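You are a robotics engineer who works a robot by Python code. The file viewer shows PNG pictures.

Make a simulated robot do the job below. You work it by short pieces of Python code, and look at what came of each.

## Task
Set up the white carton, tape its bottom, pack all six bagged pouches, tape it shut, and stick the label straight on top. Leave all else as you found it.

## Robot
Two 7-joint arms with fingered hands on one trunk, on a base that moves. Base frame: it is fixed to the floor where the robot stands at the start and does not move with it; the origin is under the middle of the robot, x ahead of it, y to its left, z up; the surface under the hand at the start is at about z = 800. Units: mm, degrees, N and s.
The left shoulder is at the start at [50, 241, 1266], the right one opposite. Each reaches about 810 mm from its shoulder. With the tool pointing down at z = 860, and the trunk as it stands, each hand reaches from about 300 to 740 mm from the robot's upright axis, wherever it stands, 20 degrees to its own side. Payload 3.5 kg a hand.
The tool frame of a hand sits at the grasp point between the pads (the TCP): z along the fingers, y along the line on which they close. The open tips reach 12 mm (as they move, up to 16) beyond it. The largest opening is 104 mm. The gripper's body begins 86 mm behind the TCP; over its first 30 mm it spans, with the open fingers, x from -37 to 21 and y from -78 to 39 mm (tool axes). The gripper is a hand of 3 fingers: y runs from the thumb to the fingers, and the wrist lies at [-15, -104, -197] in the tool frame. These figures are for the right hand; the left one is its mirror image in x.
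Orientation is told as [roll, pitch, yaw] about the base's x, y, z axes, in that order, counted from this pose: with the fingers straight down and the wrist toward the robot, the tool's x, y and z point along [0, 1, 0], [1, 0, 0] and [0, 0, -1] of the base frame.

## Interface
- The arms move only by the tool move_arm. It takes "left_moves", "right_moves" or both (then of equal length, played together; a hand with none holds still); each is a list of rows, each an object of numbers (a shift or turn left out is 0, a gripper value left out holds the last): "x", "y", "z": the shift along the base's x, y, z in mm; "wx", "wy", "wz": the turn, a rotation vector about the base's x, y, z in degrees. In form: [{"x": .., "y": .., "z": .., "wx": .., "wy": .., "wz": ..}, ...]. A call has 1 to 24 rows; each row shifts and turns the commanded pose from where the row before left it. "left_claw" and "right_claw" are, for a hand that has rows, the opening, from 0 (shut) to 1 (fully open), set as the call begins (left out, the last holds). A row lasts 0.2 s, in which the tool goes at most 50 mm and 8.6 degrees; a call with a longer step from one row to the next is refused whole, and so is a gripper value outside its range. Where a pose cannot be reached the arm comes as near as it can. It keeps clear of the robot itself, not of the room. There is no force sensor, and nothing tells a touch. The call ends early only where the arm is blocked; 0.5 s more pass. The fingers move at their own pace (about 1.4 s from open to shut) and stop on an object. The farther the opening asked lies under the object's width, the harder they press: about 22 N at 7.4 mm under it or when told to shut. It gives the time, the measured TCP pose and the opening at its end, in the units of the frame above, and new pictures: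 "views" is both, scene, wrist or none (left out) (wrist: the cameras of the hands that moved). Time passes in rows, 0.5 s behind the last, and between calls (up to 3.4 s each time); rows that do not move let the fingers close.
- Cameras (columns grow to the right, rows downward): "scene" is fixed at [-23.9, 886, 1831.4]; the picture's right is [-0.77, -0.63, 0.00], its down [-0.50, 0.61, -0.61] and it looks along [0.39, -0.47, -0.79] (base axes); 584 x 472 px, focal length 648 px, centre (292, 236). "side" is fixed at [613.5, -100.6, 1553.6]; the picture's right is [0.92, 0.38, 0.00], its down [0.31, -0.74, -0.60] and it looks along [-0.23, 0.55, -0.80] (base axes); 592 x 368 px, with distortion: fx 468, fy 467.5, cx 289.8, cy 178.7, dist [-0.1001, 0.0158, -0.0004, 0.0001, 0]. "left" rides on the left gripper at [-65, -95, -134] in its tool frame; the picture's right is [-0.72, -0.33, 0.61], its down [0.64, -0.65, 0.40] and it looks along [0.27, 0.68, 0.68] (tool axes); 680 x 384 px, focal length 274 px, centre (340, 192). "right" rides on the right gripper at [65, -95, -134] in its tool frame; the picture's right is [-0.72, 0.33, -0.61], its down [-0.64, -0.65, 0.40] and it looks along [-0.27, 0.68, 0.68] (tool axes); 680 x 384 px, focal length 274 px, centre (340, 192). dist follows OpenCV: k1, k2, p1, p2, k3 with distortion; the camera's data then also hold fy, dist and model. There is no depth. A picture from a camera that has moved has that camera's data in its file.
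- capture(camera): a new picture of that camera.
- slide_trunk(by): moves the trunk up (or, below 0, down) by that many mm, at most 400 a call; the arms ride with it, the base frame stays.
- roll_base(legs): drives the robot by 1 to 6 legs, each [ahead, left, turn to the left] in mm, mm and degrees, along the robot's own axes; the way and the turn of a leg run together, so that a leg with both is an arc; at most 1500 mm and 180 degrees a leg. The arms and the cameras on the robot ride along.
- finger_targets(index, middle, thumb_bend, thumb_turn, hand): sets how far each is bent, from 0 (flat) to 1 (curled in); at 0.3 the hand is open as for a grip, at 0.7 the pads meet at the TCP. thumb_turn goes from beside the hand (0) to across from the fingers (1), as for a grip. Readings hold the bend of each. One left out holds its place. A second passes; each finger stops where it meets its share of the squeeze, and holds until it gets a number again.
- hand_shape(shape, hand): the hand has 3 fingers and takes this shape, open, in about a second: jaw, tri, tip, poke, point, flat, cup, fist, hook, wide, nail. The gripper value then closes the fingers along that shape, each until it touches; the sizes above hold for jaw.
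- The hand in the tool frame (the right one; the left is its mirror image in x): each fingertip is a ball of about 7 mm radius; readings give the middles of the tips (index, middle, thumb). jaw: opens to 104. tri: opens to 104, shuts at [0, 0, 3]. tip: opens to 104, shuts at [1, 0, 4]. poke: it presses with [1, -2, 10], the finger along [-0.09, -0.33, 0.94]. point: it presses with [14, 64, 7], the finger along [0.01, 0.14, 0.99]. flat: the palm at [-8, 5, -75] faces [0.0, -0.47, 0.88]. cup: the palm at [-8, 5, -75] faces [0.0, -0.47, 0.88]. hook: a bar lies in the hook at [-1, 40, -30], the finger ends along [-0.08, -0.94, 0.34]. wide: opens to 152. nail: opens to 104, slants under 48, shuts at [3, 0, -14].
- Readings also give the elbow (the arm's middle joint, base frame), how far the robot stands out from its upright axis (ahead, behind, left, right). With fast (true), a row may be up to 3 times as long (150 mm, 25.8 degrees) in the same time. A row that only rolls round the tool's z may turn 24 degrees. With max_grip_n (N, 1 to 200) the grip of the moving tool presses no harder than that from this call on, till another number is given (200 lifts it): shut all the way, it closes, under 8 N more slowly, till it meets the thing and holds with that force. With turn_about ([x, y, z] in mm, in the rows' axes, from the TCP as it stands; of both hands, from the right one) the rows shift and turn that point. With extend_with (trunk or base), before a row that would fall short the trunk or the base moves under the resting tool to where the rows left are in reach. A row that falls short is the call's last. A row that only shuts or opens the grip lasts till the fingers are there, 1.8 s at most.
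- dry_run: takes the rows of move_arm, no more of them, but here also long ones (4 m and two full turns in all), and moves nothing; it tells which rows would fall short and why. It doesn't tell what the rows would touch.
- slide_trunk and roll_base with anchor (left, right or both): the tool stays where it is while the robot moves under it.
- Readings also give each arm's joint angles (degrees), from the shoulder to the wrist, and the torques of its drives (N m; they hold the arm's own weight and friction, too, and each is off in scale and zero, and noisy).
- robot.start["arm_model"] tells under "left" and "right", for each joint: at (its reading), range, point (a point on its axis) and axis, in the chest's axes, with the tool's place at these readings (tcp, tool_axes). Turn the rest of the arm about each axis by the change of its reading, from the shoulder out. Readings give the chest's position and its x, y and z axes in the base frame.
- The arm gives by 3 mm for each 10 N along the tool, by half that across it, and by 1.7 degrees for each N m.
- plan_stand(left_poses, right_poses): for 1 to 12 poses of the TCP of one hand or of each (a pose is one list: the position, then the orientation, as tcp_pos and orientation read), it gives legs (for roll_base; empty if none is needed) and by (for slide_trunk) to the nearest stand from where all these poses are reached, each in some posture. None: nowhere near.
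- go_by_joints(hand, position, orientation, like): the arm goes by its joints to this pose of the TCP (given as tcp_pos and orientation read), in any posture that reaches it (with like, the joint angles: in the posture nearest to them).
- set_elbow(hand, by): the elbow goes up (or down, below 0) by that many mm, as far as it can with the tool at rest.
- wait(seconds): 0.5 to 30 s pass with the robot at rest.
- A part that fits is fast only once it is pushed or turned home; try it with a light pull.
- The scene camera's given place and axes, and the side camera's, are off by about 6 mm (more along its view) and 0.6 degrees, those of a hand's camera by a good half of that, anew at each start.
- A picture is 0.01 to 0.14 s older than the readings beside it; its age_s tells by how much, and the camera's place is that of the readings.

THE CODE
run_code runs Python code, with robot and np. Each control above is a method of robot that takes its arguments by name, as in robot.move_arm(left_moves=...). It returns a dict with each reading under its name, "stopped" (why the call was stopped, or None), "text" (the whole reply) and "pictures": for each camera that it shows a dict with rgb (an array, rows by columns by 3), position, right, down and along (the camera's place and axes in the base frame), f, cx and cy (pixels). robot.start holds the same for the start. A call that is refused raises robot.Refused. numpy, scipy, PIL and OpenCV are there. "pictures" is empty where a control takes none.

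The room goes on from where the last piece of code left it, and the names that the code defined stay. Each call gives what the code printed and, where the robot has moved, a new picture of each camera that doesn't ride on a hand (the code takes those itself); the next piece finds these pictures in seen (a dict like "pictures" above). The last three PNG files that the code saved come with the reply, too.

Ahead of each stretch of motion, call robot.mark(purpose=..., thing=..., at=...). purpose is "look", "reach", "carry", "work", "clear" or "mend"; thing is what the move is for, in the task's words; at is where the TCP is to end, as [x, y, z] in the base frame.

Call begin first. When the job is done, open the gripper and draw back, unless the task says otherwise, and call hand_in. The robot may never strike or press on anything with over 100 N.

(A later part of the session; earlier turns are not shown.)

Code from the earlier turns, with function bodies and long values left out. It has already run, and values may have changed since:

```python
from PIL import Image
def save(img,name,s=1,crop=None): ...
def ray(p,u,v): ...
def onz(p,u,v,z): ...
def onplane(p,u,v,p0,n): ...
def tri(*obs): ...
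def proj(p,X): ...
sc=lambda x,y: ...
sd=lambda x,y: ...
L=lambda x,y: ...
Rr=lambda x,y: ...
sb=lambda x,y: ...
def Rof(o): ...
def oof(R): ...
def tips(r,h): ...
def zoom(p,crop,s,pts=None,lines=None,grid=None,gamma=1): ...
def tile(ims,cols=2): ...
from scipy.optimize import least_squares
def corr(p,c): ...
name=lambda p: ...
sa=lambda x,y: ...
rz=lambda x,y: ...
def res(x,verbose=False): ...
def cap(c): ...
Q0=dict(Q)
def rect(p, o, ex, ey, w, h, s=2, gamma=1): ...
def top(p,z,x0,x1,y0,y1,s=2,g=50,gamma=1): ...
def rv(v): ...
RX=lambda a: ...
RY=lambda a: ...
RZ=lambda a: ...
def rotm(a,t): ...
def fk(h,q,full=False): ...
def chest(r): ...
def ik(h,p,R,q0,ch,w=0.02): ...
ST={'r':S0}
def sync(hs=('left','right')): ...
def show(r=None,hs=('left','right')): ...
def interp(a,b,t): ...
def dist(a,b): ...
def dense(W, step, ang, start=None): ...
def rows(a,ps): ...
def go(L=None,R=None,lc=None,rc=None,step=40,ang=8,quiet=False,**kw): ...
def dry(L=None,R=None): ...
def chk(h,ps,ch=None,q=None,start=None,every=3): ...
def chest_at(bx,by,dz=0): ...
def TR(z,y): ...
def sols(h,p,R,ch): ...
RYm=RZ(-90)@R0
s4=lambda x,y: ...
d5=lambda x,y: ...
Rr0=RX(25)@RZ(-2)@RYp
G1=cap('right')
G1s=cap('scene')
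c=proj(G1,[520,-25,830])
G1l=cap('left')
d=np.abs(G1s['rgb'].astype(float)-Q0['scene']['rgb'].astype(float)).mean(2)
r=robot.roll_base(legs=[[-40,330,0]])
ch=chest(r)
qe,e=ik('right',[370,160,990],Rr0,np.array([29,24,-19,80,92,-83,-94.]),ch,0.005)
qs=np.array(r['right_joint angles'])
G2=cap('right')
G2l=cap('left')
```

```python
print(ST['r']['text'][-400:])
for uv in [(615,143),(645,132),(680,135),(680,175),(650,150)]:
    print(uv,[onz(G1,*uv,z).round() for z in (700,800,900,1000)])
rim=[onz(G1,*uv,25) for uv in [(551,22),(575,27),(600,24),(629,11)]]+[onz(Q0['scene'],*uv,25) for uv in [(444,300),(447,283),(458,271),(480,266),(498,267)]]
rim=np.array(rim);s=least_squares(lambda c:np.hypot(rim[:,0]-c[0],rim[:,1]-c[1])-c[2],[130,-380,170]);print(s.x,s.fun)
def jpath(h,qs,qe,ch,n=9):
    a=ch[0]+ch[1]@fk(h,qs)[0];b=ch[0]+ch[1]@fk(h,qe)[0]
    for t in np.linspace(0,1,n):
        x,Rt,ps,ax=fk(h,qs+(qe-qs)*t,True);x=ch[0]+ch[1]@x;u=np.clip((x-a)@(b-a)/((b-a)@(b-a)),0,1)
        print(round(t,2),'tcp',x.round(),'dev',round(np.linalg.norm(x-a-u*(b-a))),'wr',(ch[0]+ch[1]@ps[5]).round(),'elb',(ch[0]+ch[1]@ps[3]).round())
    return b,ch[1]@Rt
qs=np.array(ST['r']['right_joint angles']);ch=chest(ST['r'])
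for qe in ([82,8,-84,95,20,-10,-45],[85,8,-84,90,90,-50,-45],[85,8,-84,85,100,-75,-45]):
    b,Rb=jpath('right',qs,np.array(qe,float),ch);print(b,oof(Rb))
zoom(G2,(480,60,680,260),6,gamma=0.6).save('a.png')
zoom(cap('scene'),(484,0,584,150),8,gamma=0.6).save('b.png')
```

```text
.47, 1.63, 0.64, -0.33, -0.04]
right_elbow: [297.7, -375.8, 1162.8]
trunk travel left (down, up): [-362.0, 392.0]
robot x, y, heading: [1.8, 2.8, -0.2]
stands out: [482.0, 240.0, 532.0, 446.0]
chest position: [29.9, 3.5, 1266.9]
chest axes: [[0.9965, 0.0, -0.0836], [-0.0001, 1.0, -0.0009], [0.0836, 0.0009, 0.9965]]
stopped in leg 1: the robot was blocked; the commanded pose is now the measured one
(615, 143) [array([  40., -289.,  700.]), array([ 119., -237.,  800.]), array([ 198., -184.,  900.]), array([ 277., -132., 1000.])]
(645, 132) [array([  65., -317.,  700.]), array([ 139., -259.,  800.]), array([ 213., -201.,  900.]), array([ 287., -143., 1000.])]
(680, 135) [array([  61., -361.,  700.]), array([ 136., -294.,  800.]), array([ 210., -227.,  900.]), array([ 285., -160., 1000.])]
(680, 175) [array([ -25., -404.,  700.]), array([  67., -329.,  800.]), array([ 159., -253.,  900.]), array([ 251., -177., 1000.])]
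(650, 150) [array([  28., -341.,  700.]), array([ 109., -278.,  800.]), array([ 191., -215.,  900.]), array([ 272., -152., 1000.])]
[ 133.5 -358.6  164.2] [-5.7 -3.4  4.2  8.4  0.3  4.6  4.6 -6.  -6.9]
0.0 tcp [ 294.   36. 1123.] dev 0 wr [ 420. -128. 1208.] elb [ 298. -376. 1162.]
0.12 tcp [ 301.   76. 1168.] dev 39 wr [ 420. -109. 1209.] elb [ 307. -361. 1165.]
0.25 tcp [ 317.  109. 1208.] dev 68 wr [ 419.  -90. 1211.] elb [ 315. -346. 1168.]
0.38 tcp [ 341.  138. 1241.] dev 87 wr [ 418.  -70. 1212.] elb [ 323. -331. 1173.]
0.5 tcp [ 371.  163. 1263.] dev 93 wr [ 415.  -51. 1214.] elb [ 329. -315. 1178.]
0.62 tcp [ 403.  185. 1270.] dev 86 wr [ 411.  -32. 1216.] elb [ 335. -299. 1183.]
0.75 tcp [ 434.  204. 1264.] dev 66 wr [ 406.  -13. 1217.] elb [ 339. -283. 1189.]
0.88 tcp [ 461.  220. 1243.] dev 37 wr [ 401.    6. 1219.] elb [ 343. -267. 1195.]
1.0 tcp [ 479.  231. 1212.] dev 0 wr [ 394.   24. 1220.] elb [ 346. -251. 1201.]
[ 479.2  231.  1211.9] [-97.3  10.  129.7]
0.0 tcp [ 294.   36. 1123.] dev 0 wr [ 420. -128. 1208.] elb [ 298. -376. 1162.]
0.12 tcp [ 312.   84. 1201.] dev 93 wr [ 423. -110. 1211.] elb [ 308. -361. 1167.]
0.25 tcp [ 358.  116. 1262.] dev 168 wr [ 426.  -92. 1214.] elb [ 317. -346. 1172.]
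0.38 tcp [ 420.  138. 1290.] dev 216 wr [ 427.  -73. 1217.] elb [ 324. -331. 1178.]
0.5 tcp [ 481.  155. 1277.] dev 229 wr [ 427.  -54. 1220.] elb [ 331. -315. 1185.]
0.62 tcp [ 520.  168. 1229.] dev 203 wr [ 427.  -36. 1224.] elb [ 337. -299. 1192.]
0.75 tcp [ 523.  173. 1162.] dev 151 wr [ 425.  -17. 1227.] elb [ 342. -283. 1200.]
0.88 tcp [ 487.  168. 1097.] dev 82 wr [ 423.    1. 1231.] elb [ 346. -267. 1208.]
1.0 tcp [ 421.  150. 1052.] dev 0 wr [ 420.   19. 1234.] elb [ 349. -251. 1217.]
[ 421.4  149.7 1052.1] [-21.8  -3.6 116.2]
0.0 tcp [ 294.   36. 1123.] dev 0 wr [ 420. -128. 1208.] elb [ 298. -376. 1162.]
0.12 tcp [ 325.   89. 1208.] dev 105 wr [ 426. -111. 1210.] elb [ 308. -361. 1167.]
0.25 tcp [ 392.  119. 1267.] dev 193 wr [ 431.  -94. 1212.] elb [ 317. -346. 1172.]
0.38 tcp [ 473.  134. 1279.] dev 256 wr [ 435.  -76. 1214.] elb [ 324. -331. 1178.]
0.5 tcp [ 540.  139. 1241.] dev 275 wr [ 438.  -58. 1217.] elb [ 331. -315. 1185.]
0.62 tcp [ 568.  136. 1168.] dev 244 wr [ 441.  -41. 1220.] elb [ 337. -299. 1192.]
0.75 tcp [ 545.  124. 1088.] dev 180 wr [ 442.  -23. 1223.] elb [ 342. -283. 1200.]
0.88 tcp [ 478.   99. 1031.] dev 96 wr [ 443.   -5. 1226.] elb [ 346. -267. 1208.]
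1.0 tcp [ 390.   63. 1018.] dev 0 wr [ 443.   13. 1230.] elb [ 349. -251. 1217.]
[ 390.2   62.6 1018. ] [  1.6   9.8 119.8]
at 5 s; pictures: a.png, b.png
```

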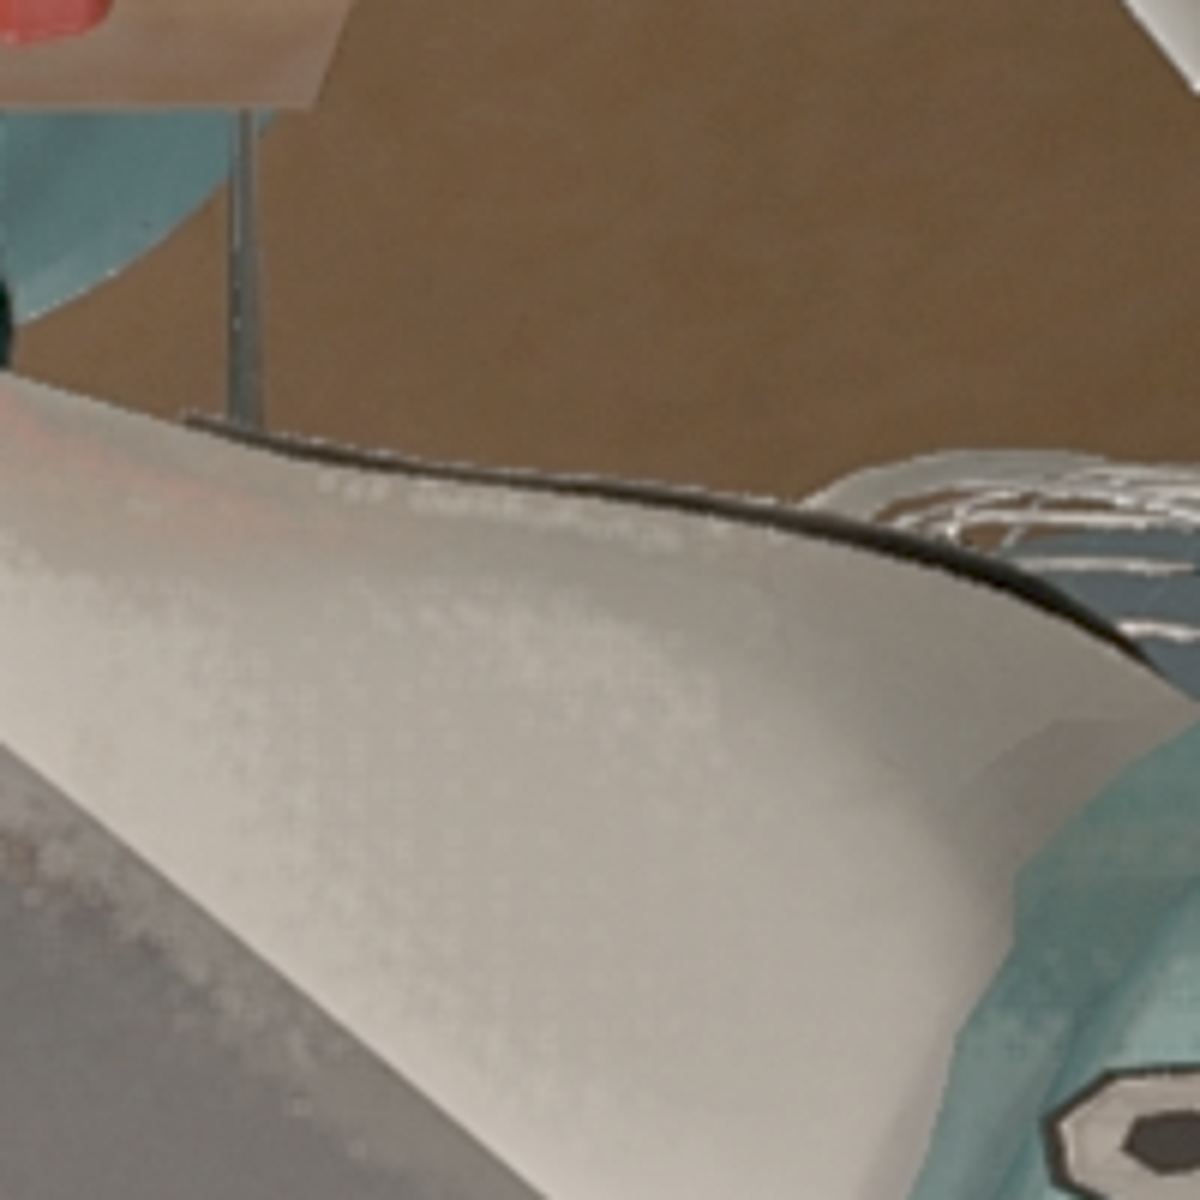

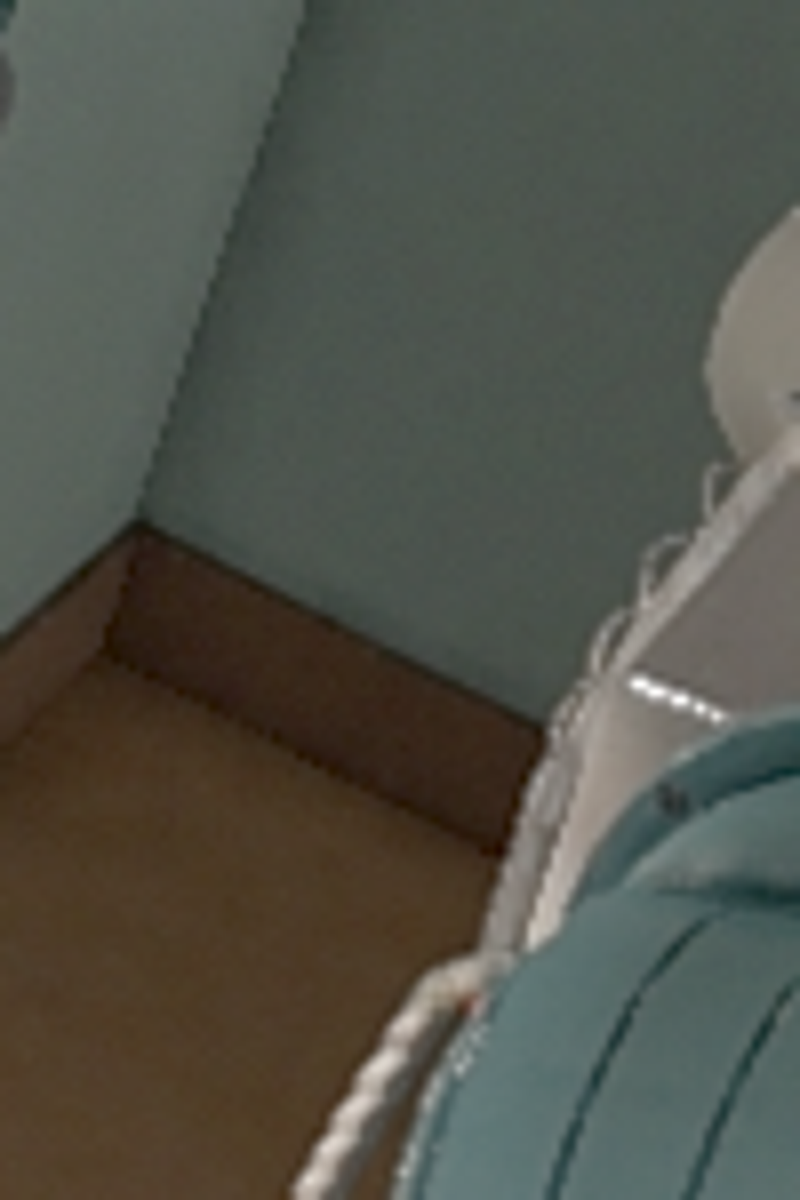

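```python
qe=np.array([85,8,-84,95,55,-35,-40.]);b,Rb=jpath('right',qs,qe,ch)
robot.mark(purpose='mend',thing='right arm off the fan',at=[float(v) for v in b])
r=robot.go_by_joints(hand='right',position=[float(v) for v in b],orientation=list(map(float,oof(Rb))),like=list(map(float,qe)));ST['r']=r;sync();show()
G3=cap('right');zoom(G3,(0,0,680,384),2,gamma=0.7).save('a.png')
```

```text
0.0 tcp [ 294.   36. 1123.] dev 0 wr [ 420. -128. 1208.] elb [ 298. -376. 1162.]
0.12 tcp [ 306.   81. 1187.] dev 70 wr [ 421. -109. 1212.] elb [ 308. -361. 1167.]
0.25 tcp [ 335.  116. 1241.] dev 125 wr [ 420.  -90. 1216.] elb [ 317. -346. 1172.]
0.38 tcp [ 378.  142. 1276.] dev 159 wr [ 419.  -70. 1219.] elb [ 324. -331. 1178.]
0.5 tcp [ 426.  164. 1286.] dev 168 wr [ 416.  -51. 1223.] elb [ 331. -315. 1185.]
0.62 tcp [ 468.  181. 1269.] dev 151 wr [ 413.  -32. 1227.] elb [ 337. -299. 1192.]
0.75 tcp [ 496.  193. 1229.] dev 113 wr [ 408.  -13. 1231.] elb [ 342. -283. 1200.]
0.88 tcp [ 503.  197. 1175.] dev 61 wr [ 402.    6. 1235.] elb [ 346. -267. 1208.]
1.0 tcp [ 486.  190. 1117.] dev 0 wr [ 396.   24. 1238.] elb [ 349. -251. 1217.]
t 5.6 stopped: stopped (right hand): the arm was blocked; the commanded pose is now the measured one base [1.8, 2.7, -0.2] chest [29.3, 5.4, 1269.0]
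  left [361.4 441.6 982. ] [0.0, 0.0, 0.0] gap 103.5 bend [0.3, 0.3, 0.3, 0.97] err [0. 0. 0.] [0. 0. 0.] 
    q [-14.6, 43.6, 32.6, 127.6, 51.2, -81.5, 6.5] tq [3.18, 8.91, 4.79, 3.29, 0.03, 0.54, -0.02] elb [5.1, 460.2, 1066.3]
  right [ 296.1   40.5 1129.4] [-143.8, 81.7, 165.2] gap 103.9 bend [0.3, 0.3, 0.3, 0.97] err [0. 0. 0.] [0. 0. 0.] 
    q [70.0, 32.2, -69.8, 107.1, -55.0, 73.4, -59.6] tq [7.51, -0.53, 5.59, 1.37, 0.55, -0.28, 0.04] elb [299.6, -376.5, 1163.7]
at 6 s; pictures: scene, side, a.png
```

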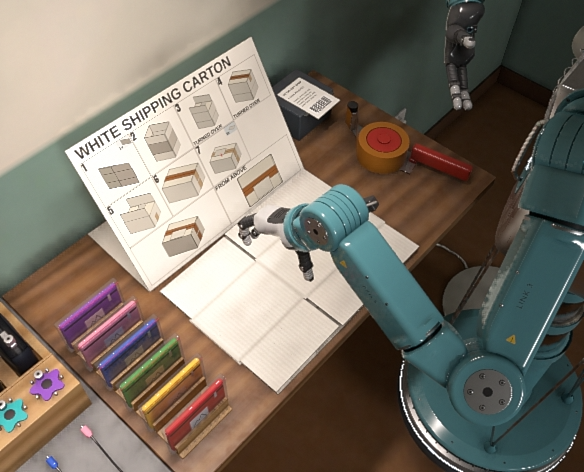

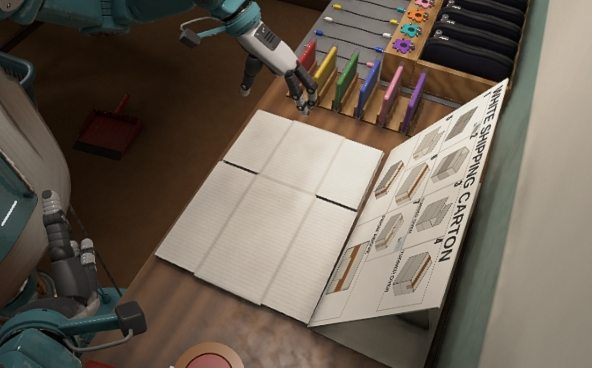

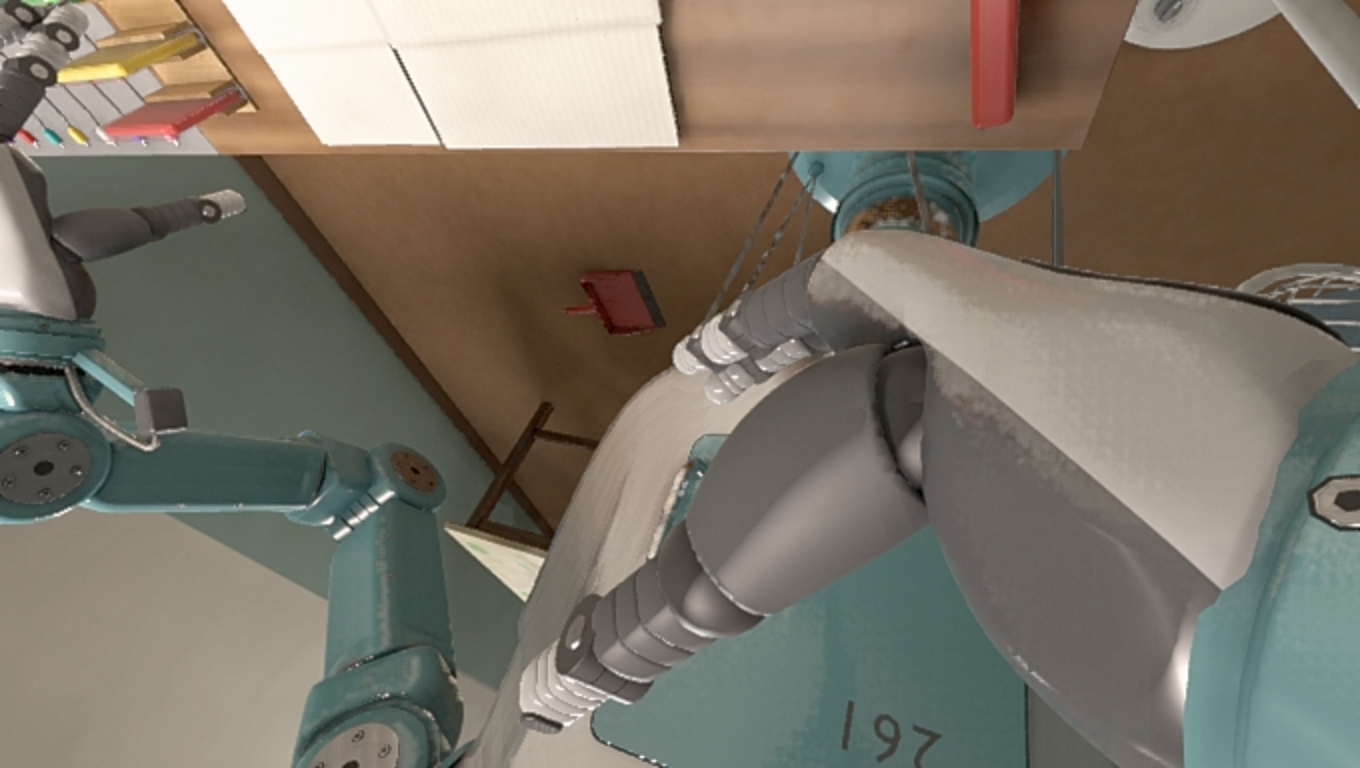

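```python
robot.mark(purpose='mend',thing='right arm off the fan',at=[296,40,1209])
r=robot.slide_trunk(by=80);ST['r']=r;sync();show();print(r['chest axes'],r['stands out'])
```

```text
t 7.2 stopped: None base [1.8, 2.8, -0.2] chest [14.5, 4.1, 1347.9]
  left [ 361.8  439.5 1062.9] [0.1, 0.0, 0.0] gap 103.5 bend [0.3, 0.3, 0.3, 0.97] err [0. 0. 0.] [0. 0. 0.] 
    q [-15.7, 47.5, 28.9, 125.1, 51.4, -78.6, 9.2] tq [4.19, 9.88, 5.23, 3.37, 0.07, 0.49, 0.01] elb [-2.1, 475.6, 1155.4]
  right [ 296.4   39.7 1209.2] [-143.9, 81.4, 165.0] gap 103.9 bend [0.3, 0.3, 0.3, 0.97] err [0. 0. 0.] [0. 0. 0.] 
    q [59.9, 27.5, -58.7, 103.1, -61.4, 82.5, -57.0] tq [13.25, -0.24, 4.95, 1.84, 0.71, -0.28, -0.05] elb [276.1, -354.3, 1208.1]
[[0.9991, 0.0001, -0.0422], [-0.0001, 1.0, -0.0001], [0.0422, 0.0001, 0.9991]] [484.0, 240.0, 541.0, 429.0]
at 7 s; pictures: scene, side
```

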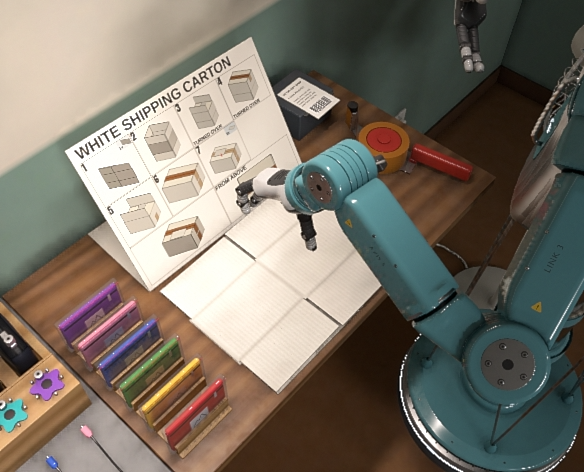

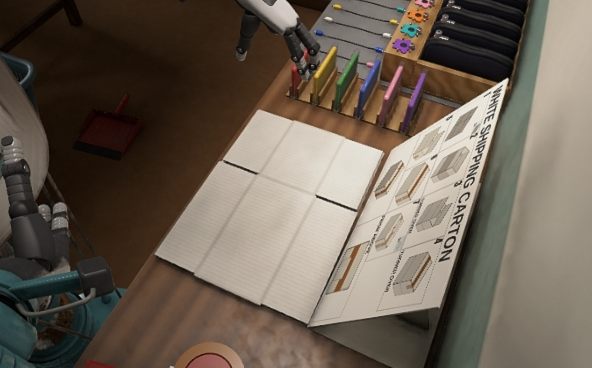

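```python
robot.mark(purpose='reach',thing='white carton',at=[256,370,1209])
r=robot.roll_base(legs=[[-40,330,0]]);ST['r']=r;sync();show()
ch=chest(r)
G4=cap('right');G4l=cap('left')
zoom(G4,(0,0,680,384),2,gamma=0.6).save('a.png');zoom(G4l,(0,0,680,384),2,gamma=0.8).save('b.png')
```

```text
t 9.4 stopped: None base [-39.6, 326.5, 0.0] chest [-26.3, 321.7, 1349.2]
  left [ 321.2  757.8 1063.5] [0.1, 0.0, 0.1] gap 103.5 bend [0.3, 0.3, 0.3, 0.97] err [0. 0. 0.] [0. 0. 0.] 
    q [-15.7, 47.5, 28.9, 125.2, 51.4, -78.6, 9.2] tq [3.83, 9.83, 4.84, 3.2, -0.13, 0.51, 0.02] elb [-42.0, 794.6, 1155.8]
  right [ 254.7  358.4 1209.5] [-144.5, 81.5, 164.5] gap 103.9 bend [0.3, 0.3, 0.3, 0.97] err [0. 0. 0.] [0. 0. 0.] 
    q [59.9, 27.5, -58.7, 103.1, -61.4, 82.5, -57.0] tq [11.92, 0.34, 4.95, 1.84, 0.59, -0.41, -0.04] elb [241.6, -36.0, 1211.1]
at 9 s; pictures: scene, side, a.png, b.png
```

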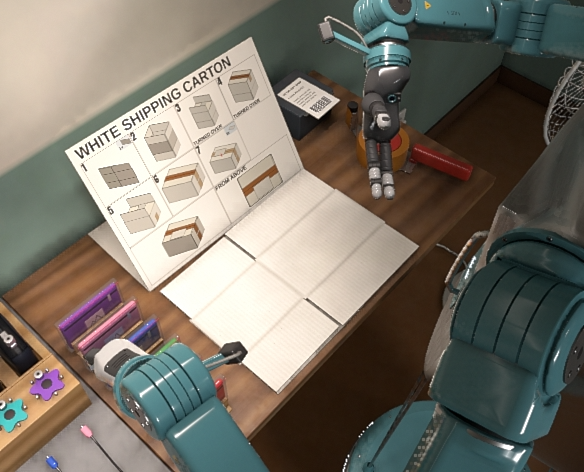

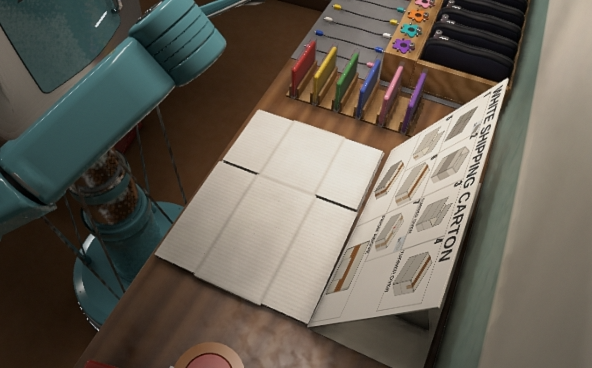

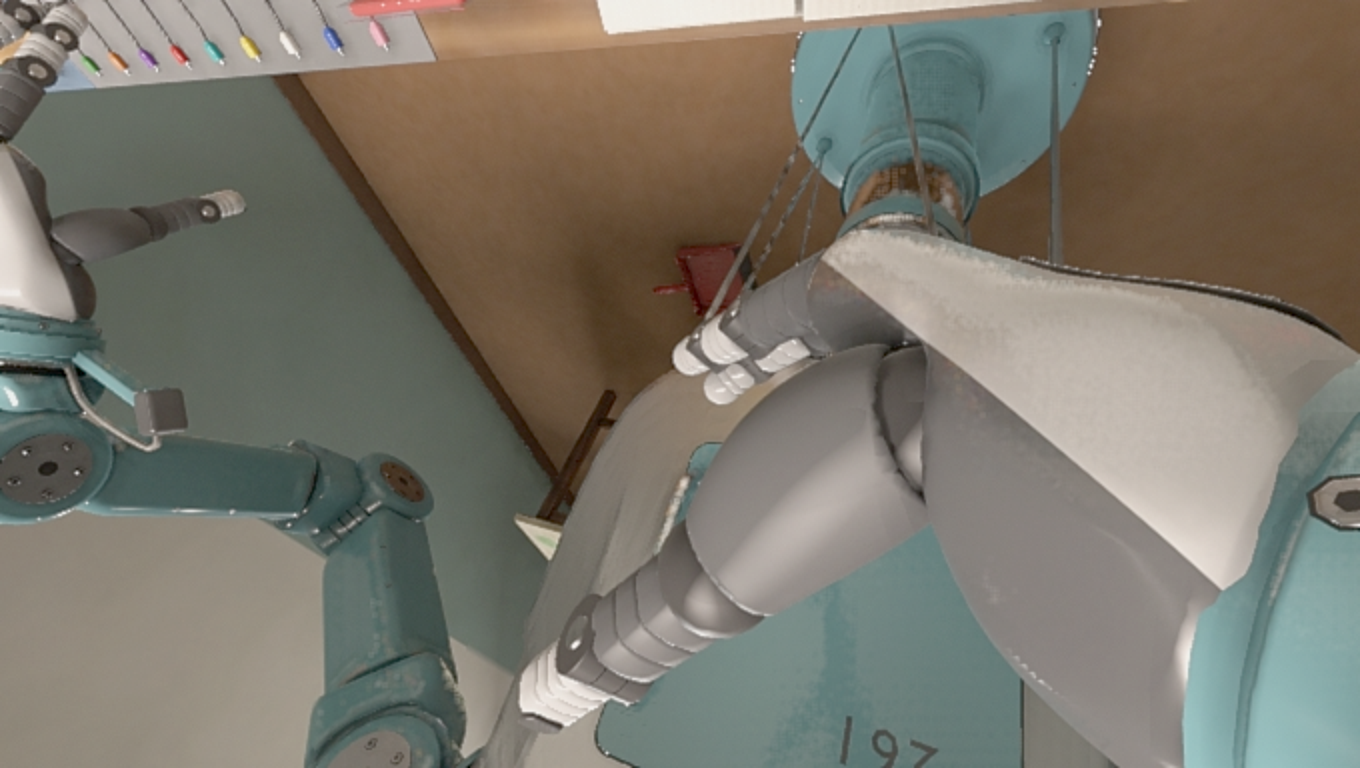

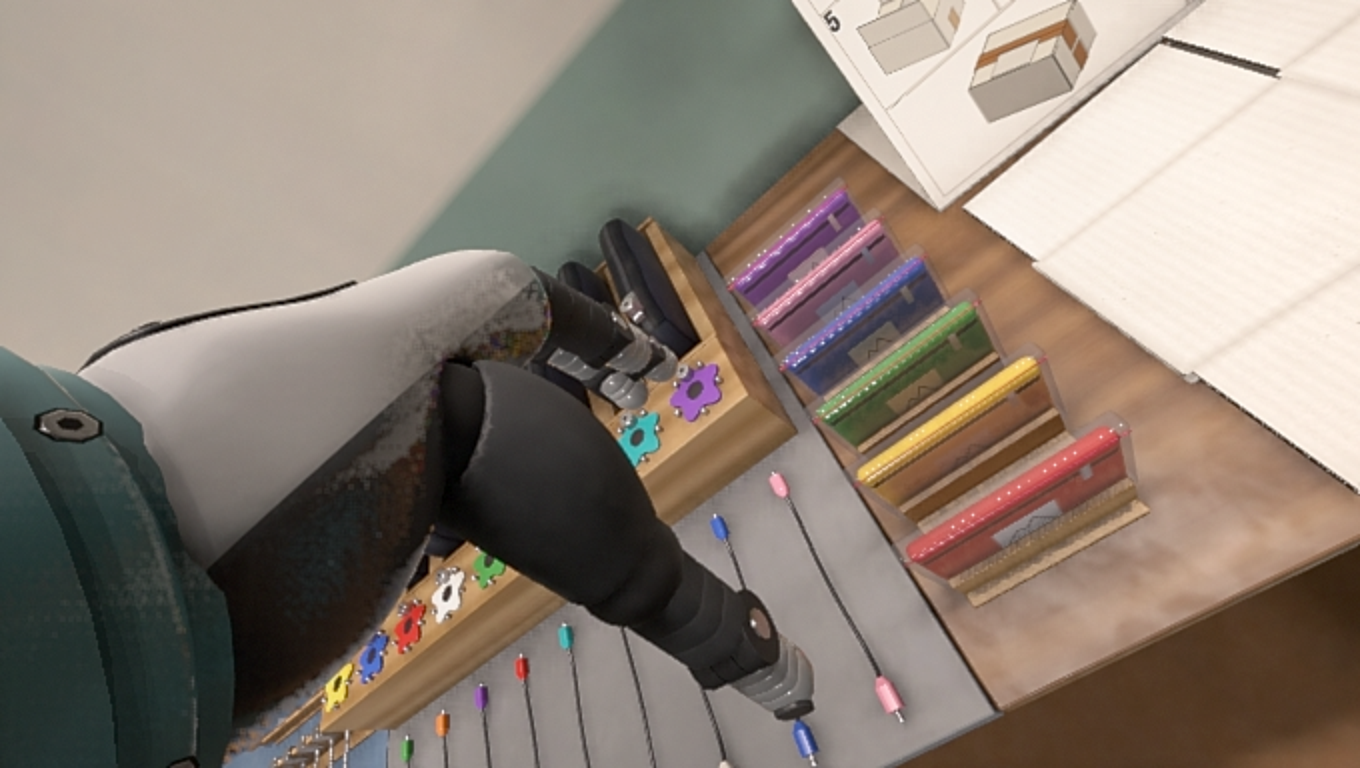

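```python
qs=np.array(ST['r']['right_joint angles'])
qe,e=ik('right',[400,200,1090],Rr0,np.array([45,24,-35,90,92,-83,-70.]),ch,0.005);print(qe,e)
jpath('right',qs,qe,ch)
qm=qs+(qe-qs)*0.62;print(qm);b,Rb=jpath('right',qs,qm,ch);print(b,oof(Rb))
chk('right',[([400,200,1090],Rr0)],q=qm,start={'right':(b,Rb)},every=1)
zoom(cap('scene'),(484,0,584,200),6,gamma=0.6).save('a.png')
```

```text
[ 39.3  37.8 -32.7  93.6 103.1 -72.7 -59.3] 0.0006765059837984267
0.0 tcp [ 255.  358. 1209.] dev 0 wr [ 381.  191. 1291.] elb [ 237.  -36. 1211.]
0.12 tcp [ 299.  375. 1309.] dev 110 wr [ 389.  172. 1284.] elb [ 229.  -43. 1203.]
0.25 tcp [ 386.  351. 1379.] dev 214 wr [ 396.  153. 1276.] elb [ 221.  -50. 1196.]
0.38 tcp [ 489.  299. 1389.] dev 287 wr [ 402.  132. 1268.] elb [ 212.  -57. 1189.]
0.5 tcp [ 571.  243. 1335.] dev 298 wr [ 407.  111. 1260.] elb [ 202.  -64. 1183.]
0.62 tcp [ 602.  205. 1242.] dev 253 wr [ 410.   90. 1251.] elb [ 193.  -71. 1177.]
0.75 tcp [ 573.  192. 1150.] dev 183 wr [ 412.   67. 1242.] elb [ 183.  -78. 1172.]
0.88 tcp [ 497.  198. 1094.] dev 97 wr [ 412.   45. 1233.] elb [ 173.  -84. 1168.]
1.0 tcp [ 400.  200. 1090.] dev 0 wr [ 411.   22. 1224.] elb [ 162.  -91. 1164.]
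[ 47.1  33.9 -42.6  97.2  40.6 -13.7 -58.4]
0.0 tcp [ 255.  358. 1209.] dev 0 wr [ 381.  191. 1291.] elb [ 237.  -36. 1211.]
0.12 tcp [ 276.  374. 1272.] dev 65 wr [ 386.  180. 1286.] elb [ 232.  -40. 1206.]
0.25 tcp [ 316.  373. 1330.] dev 121 wr [ 391.  168. 1282.] elb [ 227.  -45. 1201.]
0.38 tcp [ 372.  357. 1372.] dev 158 wr [ 395.  156. 1277.] elb [ 222.  -49. 1197.]
0.5 tcp [ 436.  329. 1392.] dev 171 wr [ 399.  143. 1272.] elb [ 216.  -53. 1192.]
0.62 tcp [ 499.  294. 1386.] dev 156 wr [ 403.  130. 1267.] elb [ 211.  -58. 1188.]
0.75 tcp [ 552.  258. 1356.] dev 118 wr [ 405.  117. 1262.] elb [ 205.  -62. 1184.]
0.88 tcp [ 588.  227. 1306.] dev 63 wr [ 408.  104. 1257.] elb [ 199.  -66. 1181.]
1.0 tcp [ 602.  206. 1246.] dev 0 wr [ 410.   90. 1251.] elb [ 193.  -70. 1177.]
[ 601.6  205.6 1246.4] [-83.  -18.1  91.1]
r 0 [ 568.  205. 1220.] [ 49.  41. -46. 103.  54. -21. -55.] e0.0 elb [ 184. -101. 1198.]
r 1 [ 534.  204. 1194.] [ 51.  46. -48. 105.  71. -27. -58.] e0.0 elb [ 176. -119. 1212.]
r 2 [ 501.  203. 1168.] [ 50.  48. -48. 105.  86. -36. -61.] e0.0 elb [ 170. -127. 1216.]
r 3 [ 467.  202. 1142.] [ 50.  48. -47. 103.  97. -45. -63.] e0.0 elb [ 168. -128. 1214.]
r 4 [ 434.  201. 1116.] [ 48.  47. -46.  99. 106. -54. -63.] e0.0 elb [ 167. -124. 1208.]
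r 5 [ 400.  200. 1090.] [ 47.  45. -46.  94. 112. -64. -62.] e0.0 elb [ 169. -115. 1197.]
at 9 s; pictures: a.png
```

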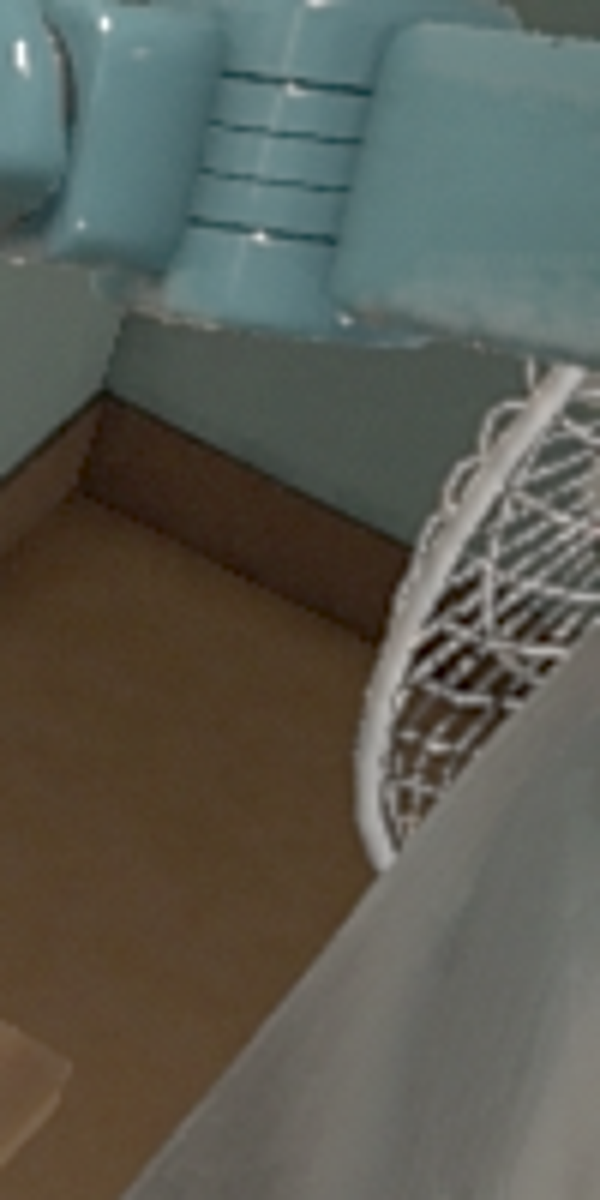

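```python
sN=cap('scene')
obs=[(sN,484+x/6,y/6) for x,y in [(570,372),(505,440),(455,510),(410,595),(385,670),(370,760),(372,820),(385,865)]]+[(G2,480+x/6,60+y/6) for x,y in [(830,500),(900,475),(1000,462),(1100,468),(1190,478)]]
def rimpts(c):
    a,zc,rad,off=c;n=np.array([np.cos(np.radians(a)),np.sin(np.radians(a)),0]);u=np.array([-n[1],n[0],0]);t=np.linspace(0,2*np.pi,720)
    return np.array([133,-359,zc])+off*n+rad*(np.outer(np.cos(t),u)+np.outer(np.sin(t),[0,0,1]))
def fr(c):
    X=rimpts(c);return [np.min(np.linalg.norm(proj(p,X)-[u,v],axis=1)) for p,u,v in obs]+[(c[3]-80)/15,(c[2]-200)/20]
for a0 in (120,150,180,210):
    s=least_squares(fr,[a0,1000,200,80],diff_step=1e-3);X=rimpts(s.x);print(s.x,s.cost,X[np.argmax(X[:,1])],X[np.argmax(X[:,2])])
```

```text
[102.5 943.5 116.2 124.4] 229.32296850376636 [ 219.5 -212.4  944. ] [ 106.4 -237.5 1059.7]
[ 158.6 1004.1  216.1   27.3] 12.62597702030131 [ 186.4 -147.8 1005.1] [ 107.7 -348.6 1220.2]
[154.  986.7 199.6  32.9] 9.613678918777541 [ 190.9 -165.1  987.5] [ 103.6 -344.2 1186.3]
[ 172.6 1092.4  299.     5.7] 66.73791256823813 [ 165.8  -61.8 1093.7] [ 127.4 -357.6 1391.4]
at 9 s; pictures: none, as the robot has not moved
```

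```python
FAN=rimpts([155,990,205,33])[::10]
def fanclear(r=None):
    r=r or ST['r'];c=chest(r);x,Rt,ps,ax=fk('right',np.array(r['right_joint angles']),True);Pw=c[0]+ps@c[1].T
    seg=[Pw[1]+(Pw[3]-Pw[1])*t for t in np.linspace(0,1,10)]+[Pw[3]+(Pw[5]-Pw[3])*t for t in np.linspace(0,1,10)]
    return round(min(np.linalg.norm(FAN-p,axis=1).min() for p in seg))
qe=np.array([39,22,-33,92,90,-70,-60.])
qm=qs+(qe-qs)*0.69;print(qm);b,Rb=jpath('right',qs,qm,ch)
robot.mark(purpose='reach',thing='white carton',at=[395,165,900])
r=robot.go_by_joints(hand='right',position=[float(v) for v in b],orientation=list(map(float,oof(Rb))),like=list(map(float,qm)));ST['r']=r;sync();show();print(fanclear())
```

```text
[ 45.5  23.7 -41.   95.4  43.1 -22.7 -59.1]
0.0 tcp [ 255.  358. 1209.] dev 0 wr [ 381.  191. 1291.] elb [ 237.  -36. 1211.]
0.12 tcp [ 275.  381. 1279.] dev 74 wr [ 385.  187. 1287.] elb [ 234.  -34. 1204.]
0.25 tcp [ 317.  385. 1341.] dev 137 wr [ 389.  182. 1282.] elb [ 230.  -32. 1196.]
0.38 tcp [ 377.  372. 1385.] dev 179 wr [ 393.  177. 1277.] elb [ 227.  -31. 1189.]
0.5 tcp [ 445.  348. 1400.] dev 191 wr [ 397.  171. 1272.] elb [ 223.  -29. 1182.]
0.62 tcp [ 509.  320. 1385.] dev 173 wr [ 401.  165. 1266.] elb [ 218.  -27. 1176.]
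0.75 tcp [ 560.  295. 1343.] dev 129 wr [ 404.  159. 1259.] elb [ 214.  -26. 1169.]
0.88 tcp [ 588.  280. 1282.] dev 67 wr [ 407.  152. 1252.] elb [ 209.  -24. 1162.]
1.0 tcp [ 589.  275. 1215.] dev 0 wr [ 410.  145. 1245.] elb [ 204.  -22. 1156.]
t 12.8 stopped: None base [-43.9, 321.9, 0.1] chest [-27.7, 321.7, 1349.5]
  left [ 319.9  759.5 1062. ] [0.1, 0.0, 0.1] gap 103.5 bend [0.3, 0.3, 0.3, 0.97] err [0. 0. 0.] [0. 0. 0.] 
    q [-15.7, 47.5, 28.9, 125.1, 51.4, -78.6, 9.2] tq [3.69, 9.31, 4.99, 3.17, -0.02, 0.56, -0.04] elb [-42.0, 794.6, 1155.8]
  right [ 587.4  275.5 1215. ] [-72.5, -21.7, 92.1] gap 103.9 bend [0.3, 0.3, 0.3, 0.97] err [0. 0. 0.] [0. 0. 0.] 
    q [46.6, 25.1, -42.9, 95.6, 42.2, -21.6, -56.5] tq [13.02, 0.57, 4.88, 3.92, 0.0, 0.82, 0.07] elb [209.3, -25.4, 1163.2]
172
at 13 s; pictures: scene, side
```

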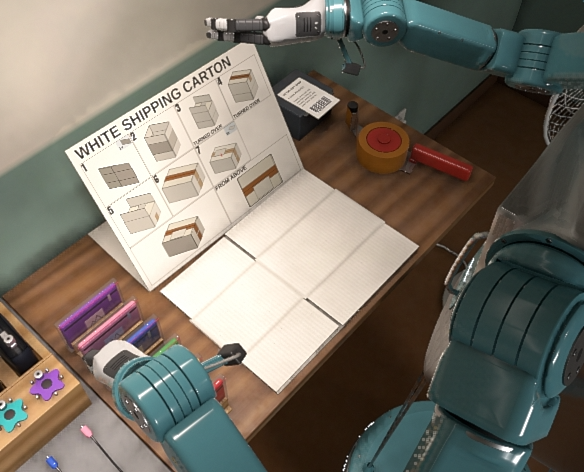

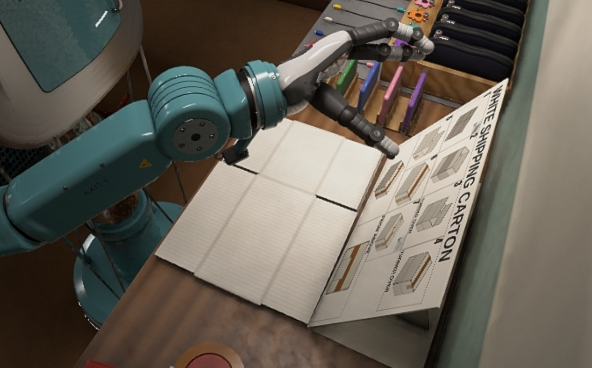

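```python
robot.mark(purpose='reach',thing='white carton',at=[400,230,950])
r=robot.hand_shape(shape='flat',hand='left');ST['r']=r;print(r['left_fingertips'],r['left_bend'])
def at(tip_world,R,tip_tool): return (np.array(tip_world,float)-R@np.array(tip_tool,float),R)
ftL=np.array(r['left_fingertips'])[:2].mean(0)
Lflat=lambda a,yaw=-1.9:RZ(yaw)@RX(a-28)@RYm
Lp=at([410,575,985],Lflat(80),ftL);Rp=(np.array([400,235,1030.]),Rr0)
chk('left',[Lp]);chk('right',[Rp]);dry([Lp],[Rp])
```

```text
[[-12.1, 94.1, -22.2], [11.5, 100.6, -14.5], [-48.0, 52.0, -45.0]] [0.0, 0.04, 0.33, 0.2]
l 0 [ 333.  744. 1060.] [ -8.  57.  16. 121.  55. -79.   5.] e0.0 elb [  -9.  821. 1191.]
l 3 [ 373.  697. 1055.] [ 40.  58. -36. 108.  59. -93. -20.] e0.0 elb [ 117.  808. 1223.]
l 6 [ 413.  649. 1050.] [ 76.  43. -85.  92.  68. -96. -43.] e0.0 elb [ 222.  748. 1285.]
r 0 [ 550.  267. 1178.] [ 47.  32. -46. 100.  57. -28. -55.] e0.0 elb [ 194.  -60. 1172.]
r 3 [ 437.  243. 1067.] [ 42.  38. -45.  95.  97. -52. -65.] e0.0 elb [ 170.  -86. 1169.]
r 4 [ 400.  235. 1030.] [ 40.  36. -45.  88. 105. -62. -66.] e0.0 elb [ 167.  -79. 1160.]
every row is in reach
left fingertips at the last pose, as now bent (base frame): [[399.0, 574.0, 991.0], [422.0, 575.0, 980.0], [364.0, 583.0, 1038.0]]
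right fingertips at the last pose, as now bent (base frame): [[398.0, 289.0, 1052.0], [415.0, 290.0, 1051.0], [399.0, 182.0, 1003.0]]
at 14 s; pictures: scene, side
```

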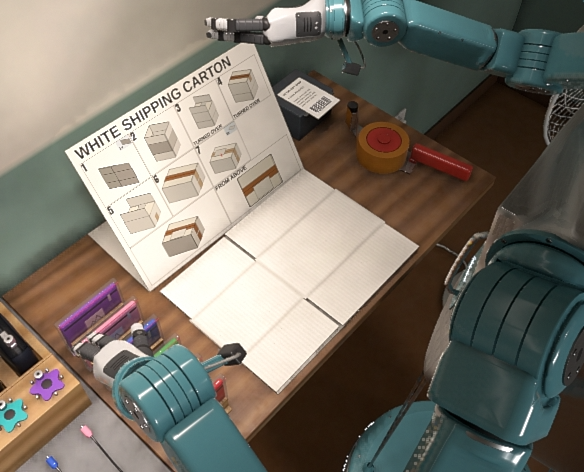

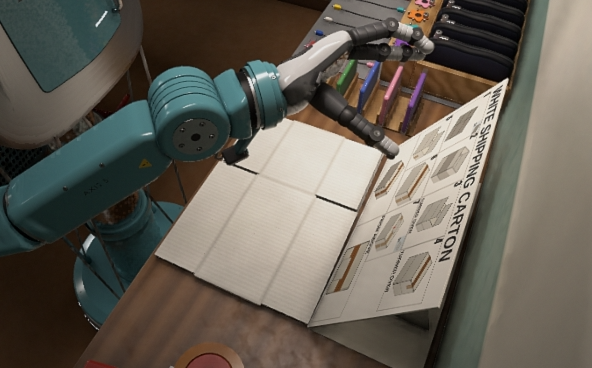

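```python
mL=np.array(r['left_fingertips'][1])
Lflat=lambda a,yaw=-1.9:RZ(yaw)@RX(a-28)@RY(0)@RYm if False else RZ(yaw)@RX(a-90)@RY(-15)@RX(62)@RYm
Lp=at([418,575,975],Lflat(80),mL);Rp=(np.array([398,215,1010.]),Rr0)
go([Lp],[Rp],rc=0.35,step=45);print(fanclear())
r=robot.slide_trunk(by=-90);ST['r']=r;sync();show();print(fanclear());print(tips(r,'left'),tips(r,'right'),r['right_fingertips'])
A=cap('left');B=cap('right')
edge=[[[349.6,562,805],[471,558.3,805]],[[332.5,153,812],[457.7,149,812]]]
zoom(A,(0,0,680,384),2,lines=edge).save('a.png');zoom(B,(0,0,680,384),2,lines=edge).save('b.png')
```

```text
t 16.6 stopped: None base [-43.9, 321.9, 0.1] chest [-27.9, 321.9, 1349.6]
  left [ 389.8  646.4 1040.7] [23.1, 49.6, -71.5] gap 0.0 bend [0.03, 0.0, 0.71, 0.0] err [ 1.7 -2.   1. ] [ 0.3  0.  -0.2] 
    q [43.3, 42.5, -47.6, 111.4, 37.5, -107.2, -42.4] tq [9.82, 4.55, 5.54, 3.01, -0.12, 0.1, -0.04] elb [162.1, 751.3, 1182.5]
  right [ 397.9  217.1 1008.3] [1.0, -25.1, 87.8] gap 34.9 bend [0.56, 0.56, 0.57, 1.0] err [-0.1  2.1 -1.7] [0.1 0.1 0. ] 
    q [40.8, 39.4, -49.3, 85.4, 110.8, -60.0, -72.9] tq [12.12, 2.38, 4.62, 2.75, 0.59, 0.25, 0.08] elb [164.0, -91.3, 1166.6]
117
t 18.4 stopped: None base [-44.0, 321.9, 0.1] chest [-9.8, 322.4, 1259.7]
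  left [388.5 648.8 951.3] [23.1, 49.5, -71.3] gap 0.0 bend [0.01, 0.0, 0.71, 0.0] err [0. 0. 0.] [0. 0. 0.] 
    q [44.7, 44.8, -47.7, 115.7, 38.6, -107.8, -39.9] tq [9.45, 3.85, 5.06, 2.36, -0.29, 0.11, -0.1] elb [173.1, 760.8, 1093.6]
  right [399.4 214.3 919.4] [1.2, -24.7, 87.7] gap 34.9 bend [0.56, 0.56, 0.57, 1.0] err [0. 0. 0.] [0. 0. 0.] 
    q [32.0, 32.4, -30.1, 90.1, 96.4, -71.3, -67.3] tq [9.9, 2.18, 3.49, 3.66, 0.66, 0.36, 0.08] elb [151.0, -65.6, 1035.8]
102
[[394.4 574.7 890.4]
 [417.8 568.4 884.9]
 [354.3 576.6 927.1]] [[394.4 238.9 926.1]
 [411.7 238.1 925.2]
 [398.3 192.2 905.6]] [[5.9, 25.0, 4.2], [-11.4, 24.5, 4.7], [0.1, -25.9, 3.3]]
at 18 s; pictures: scene, side, a.png, b.png
```

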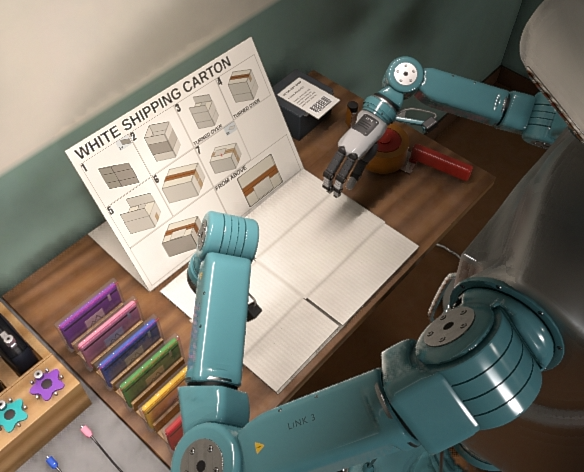

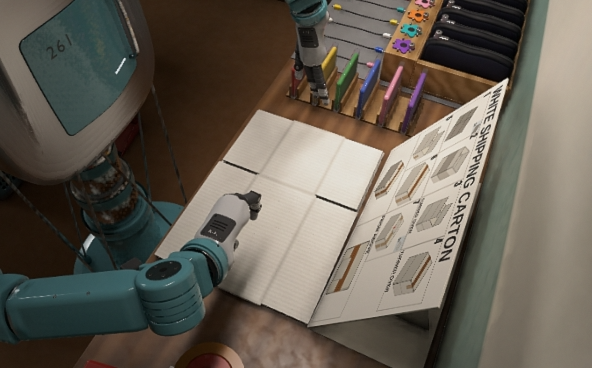

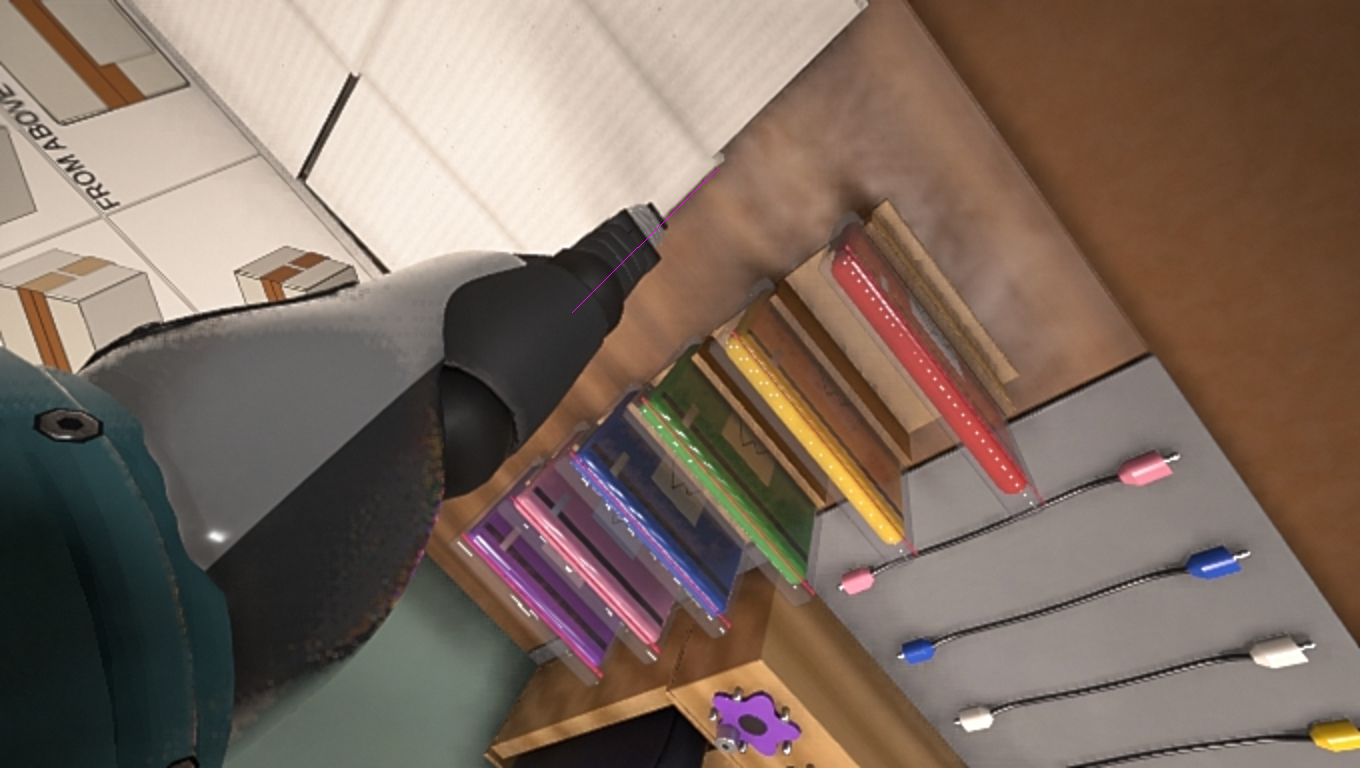

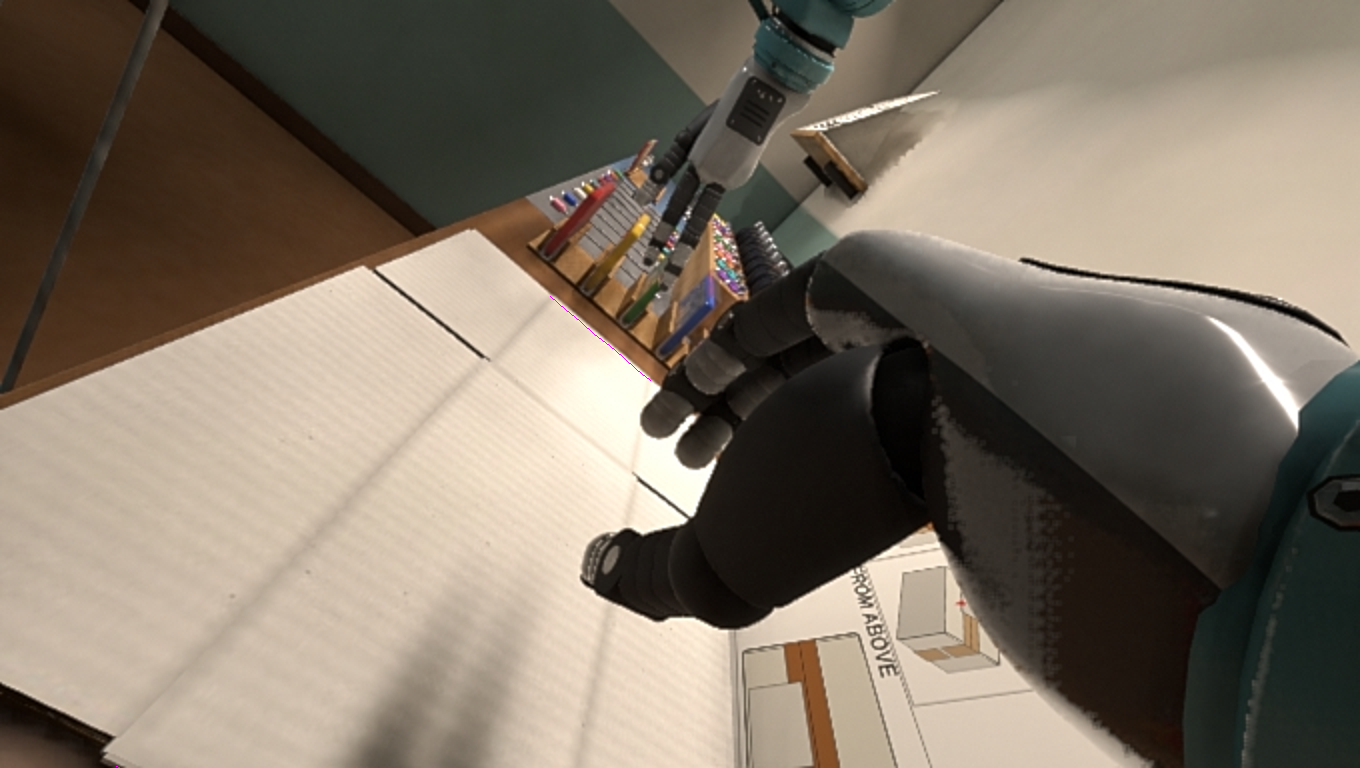

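```python
tile([zoom(A,(320,50,400,120),8,lines=edge,grid=10),zoom(B,(10,314,90,384),8,lines=edge,grid=10,gamma=0.6),zoom(G4l,(490,110,570,180),8,lines=edge,grid=10),zoom(G4l,(560,150,640,220),8,lines=edge,grid=10)]).save('a.png')
print(onz(A,361,80,806),onz(A,433,3,806),onz(B,52,380,812),onz(G4l,517,132,806),onz(G4l,597,191,806))
```

```text
[345.4 560.7 806. ] [261.2 560.2 806. ] [329.5 153.2 812. ] [473.  558.2 806. ] [346.1 564.2 806. ]
at 18 s; pictures: a.png
```

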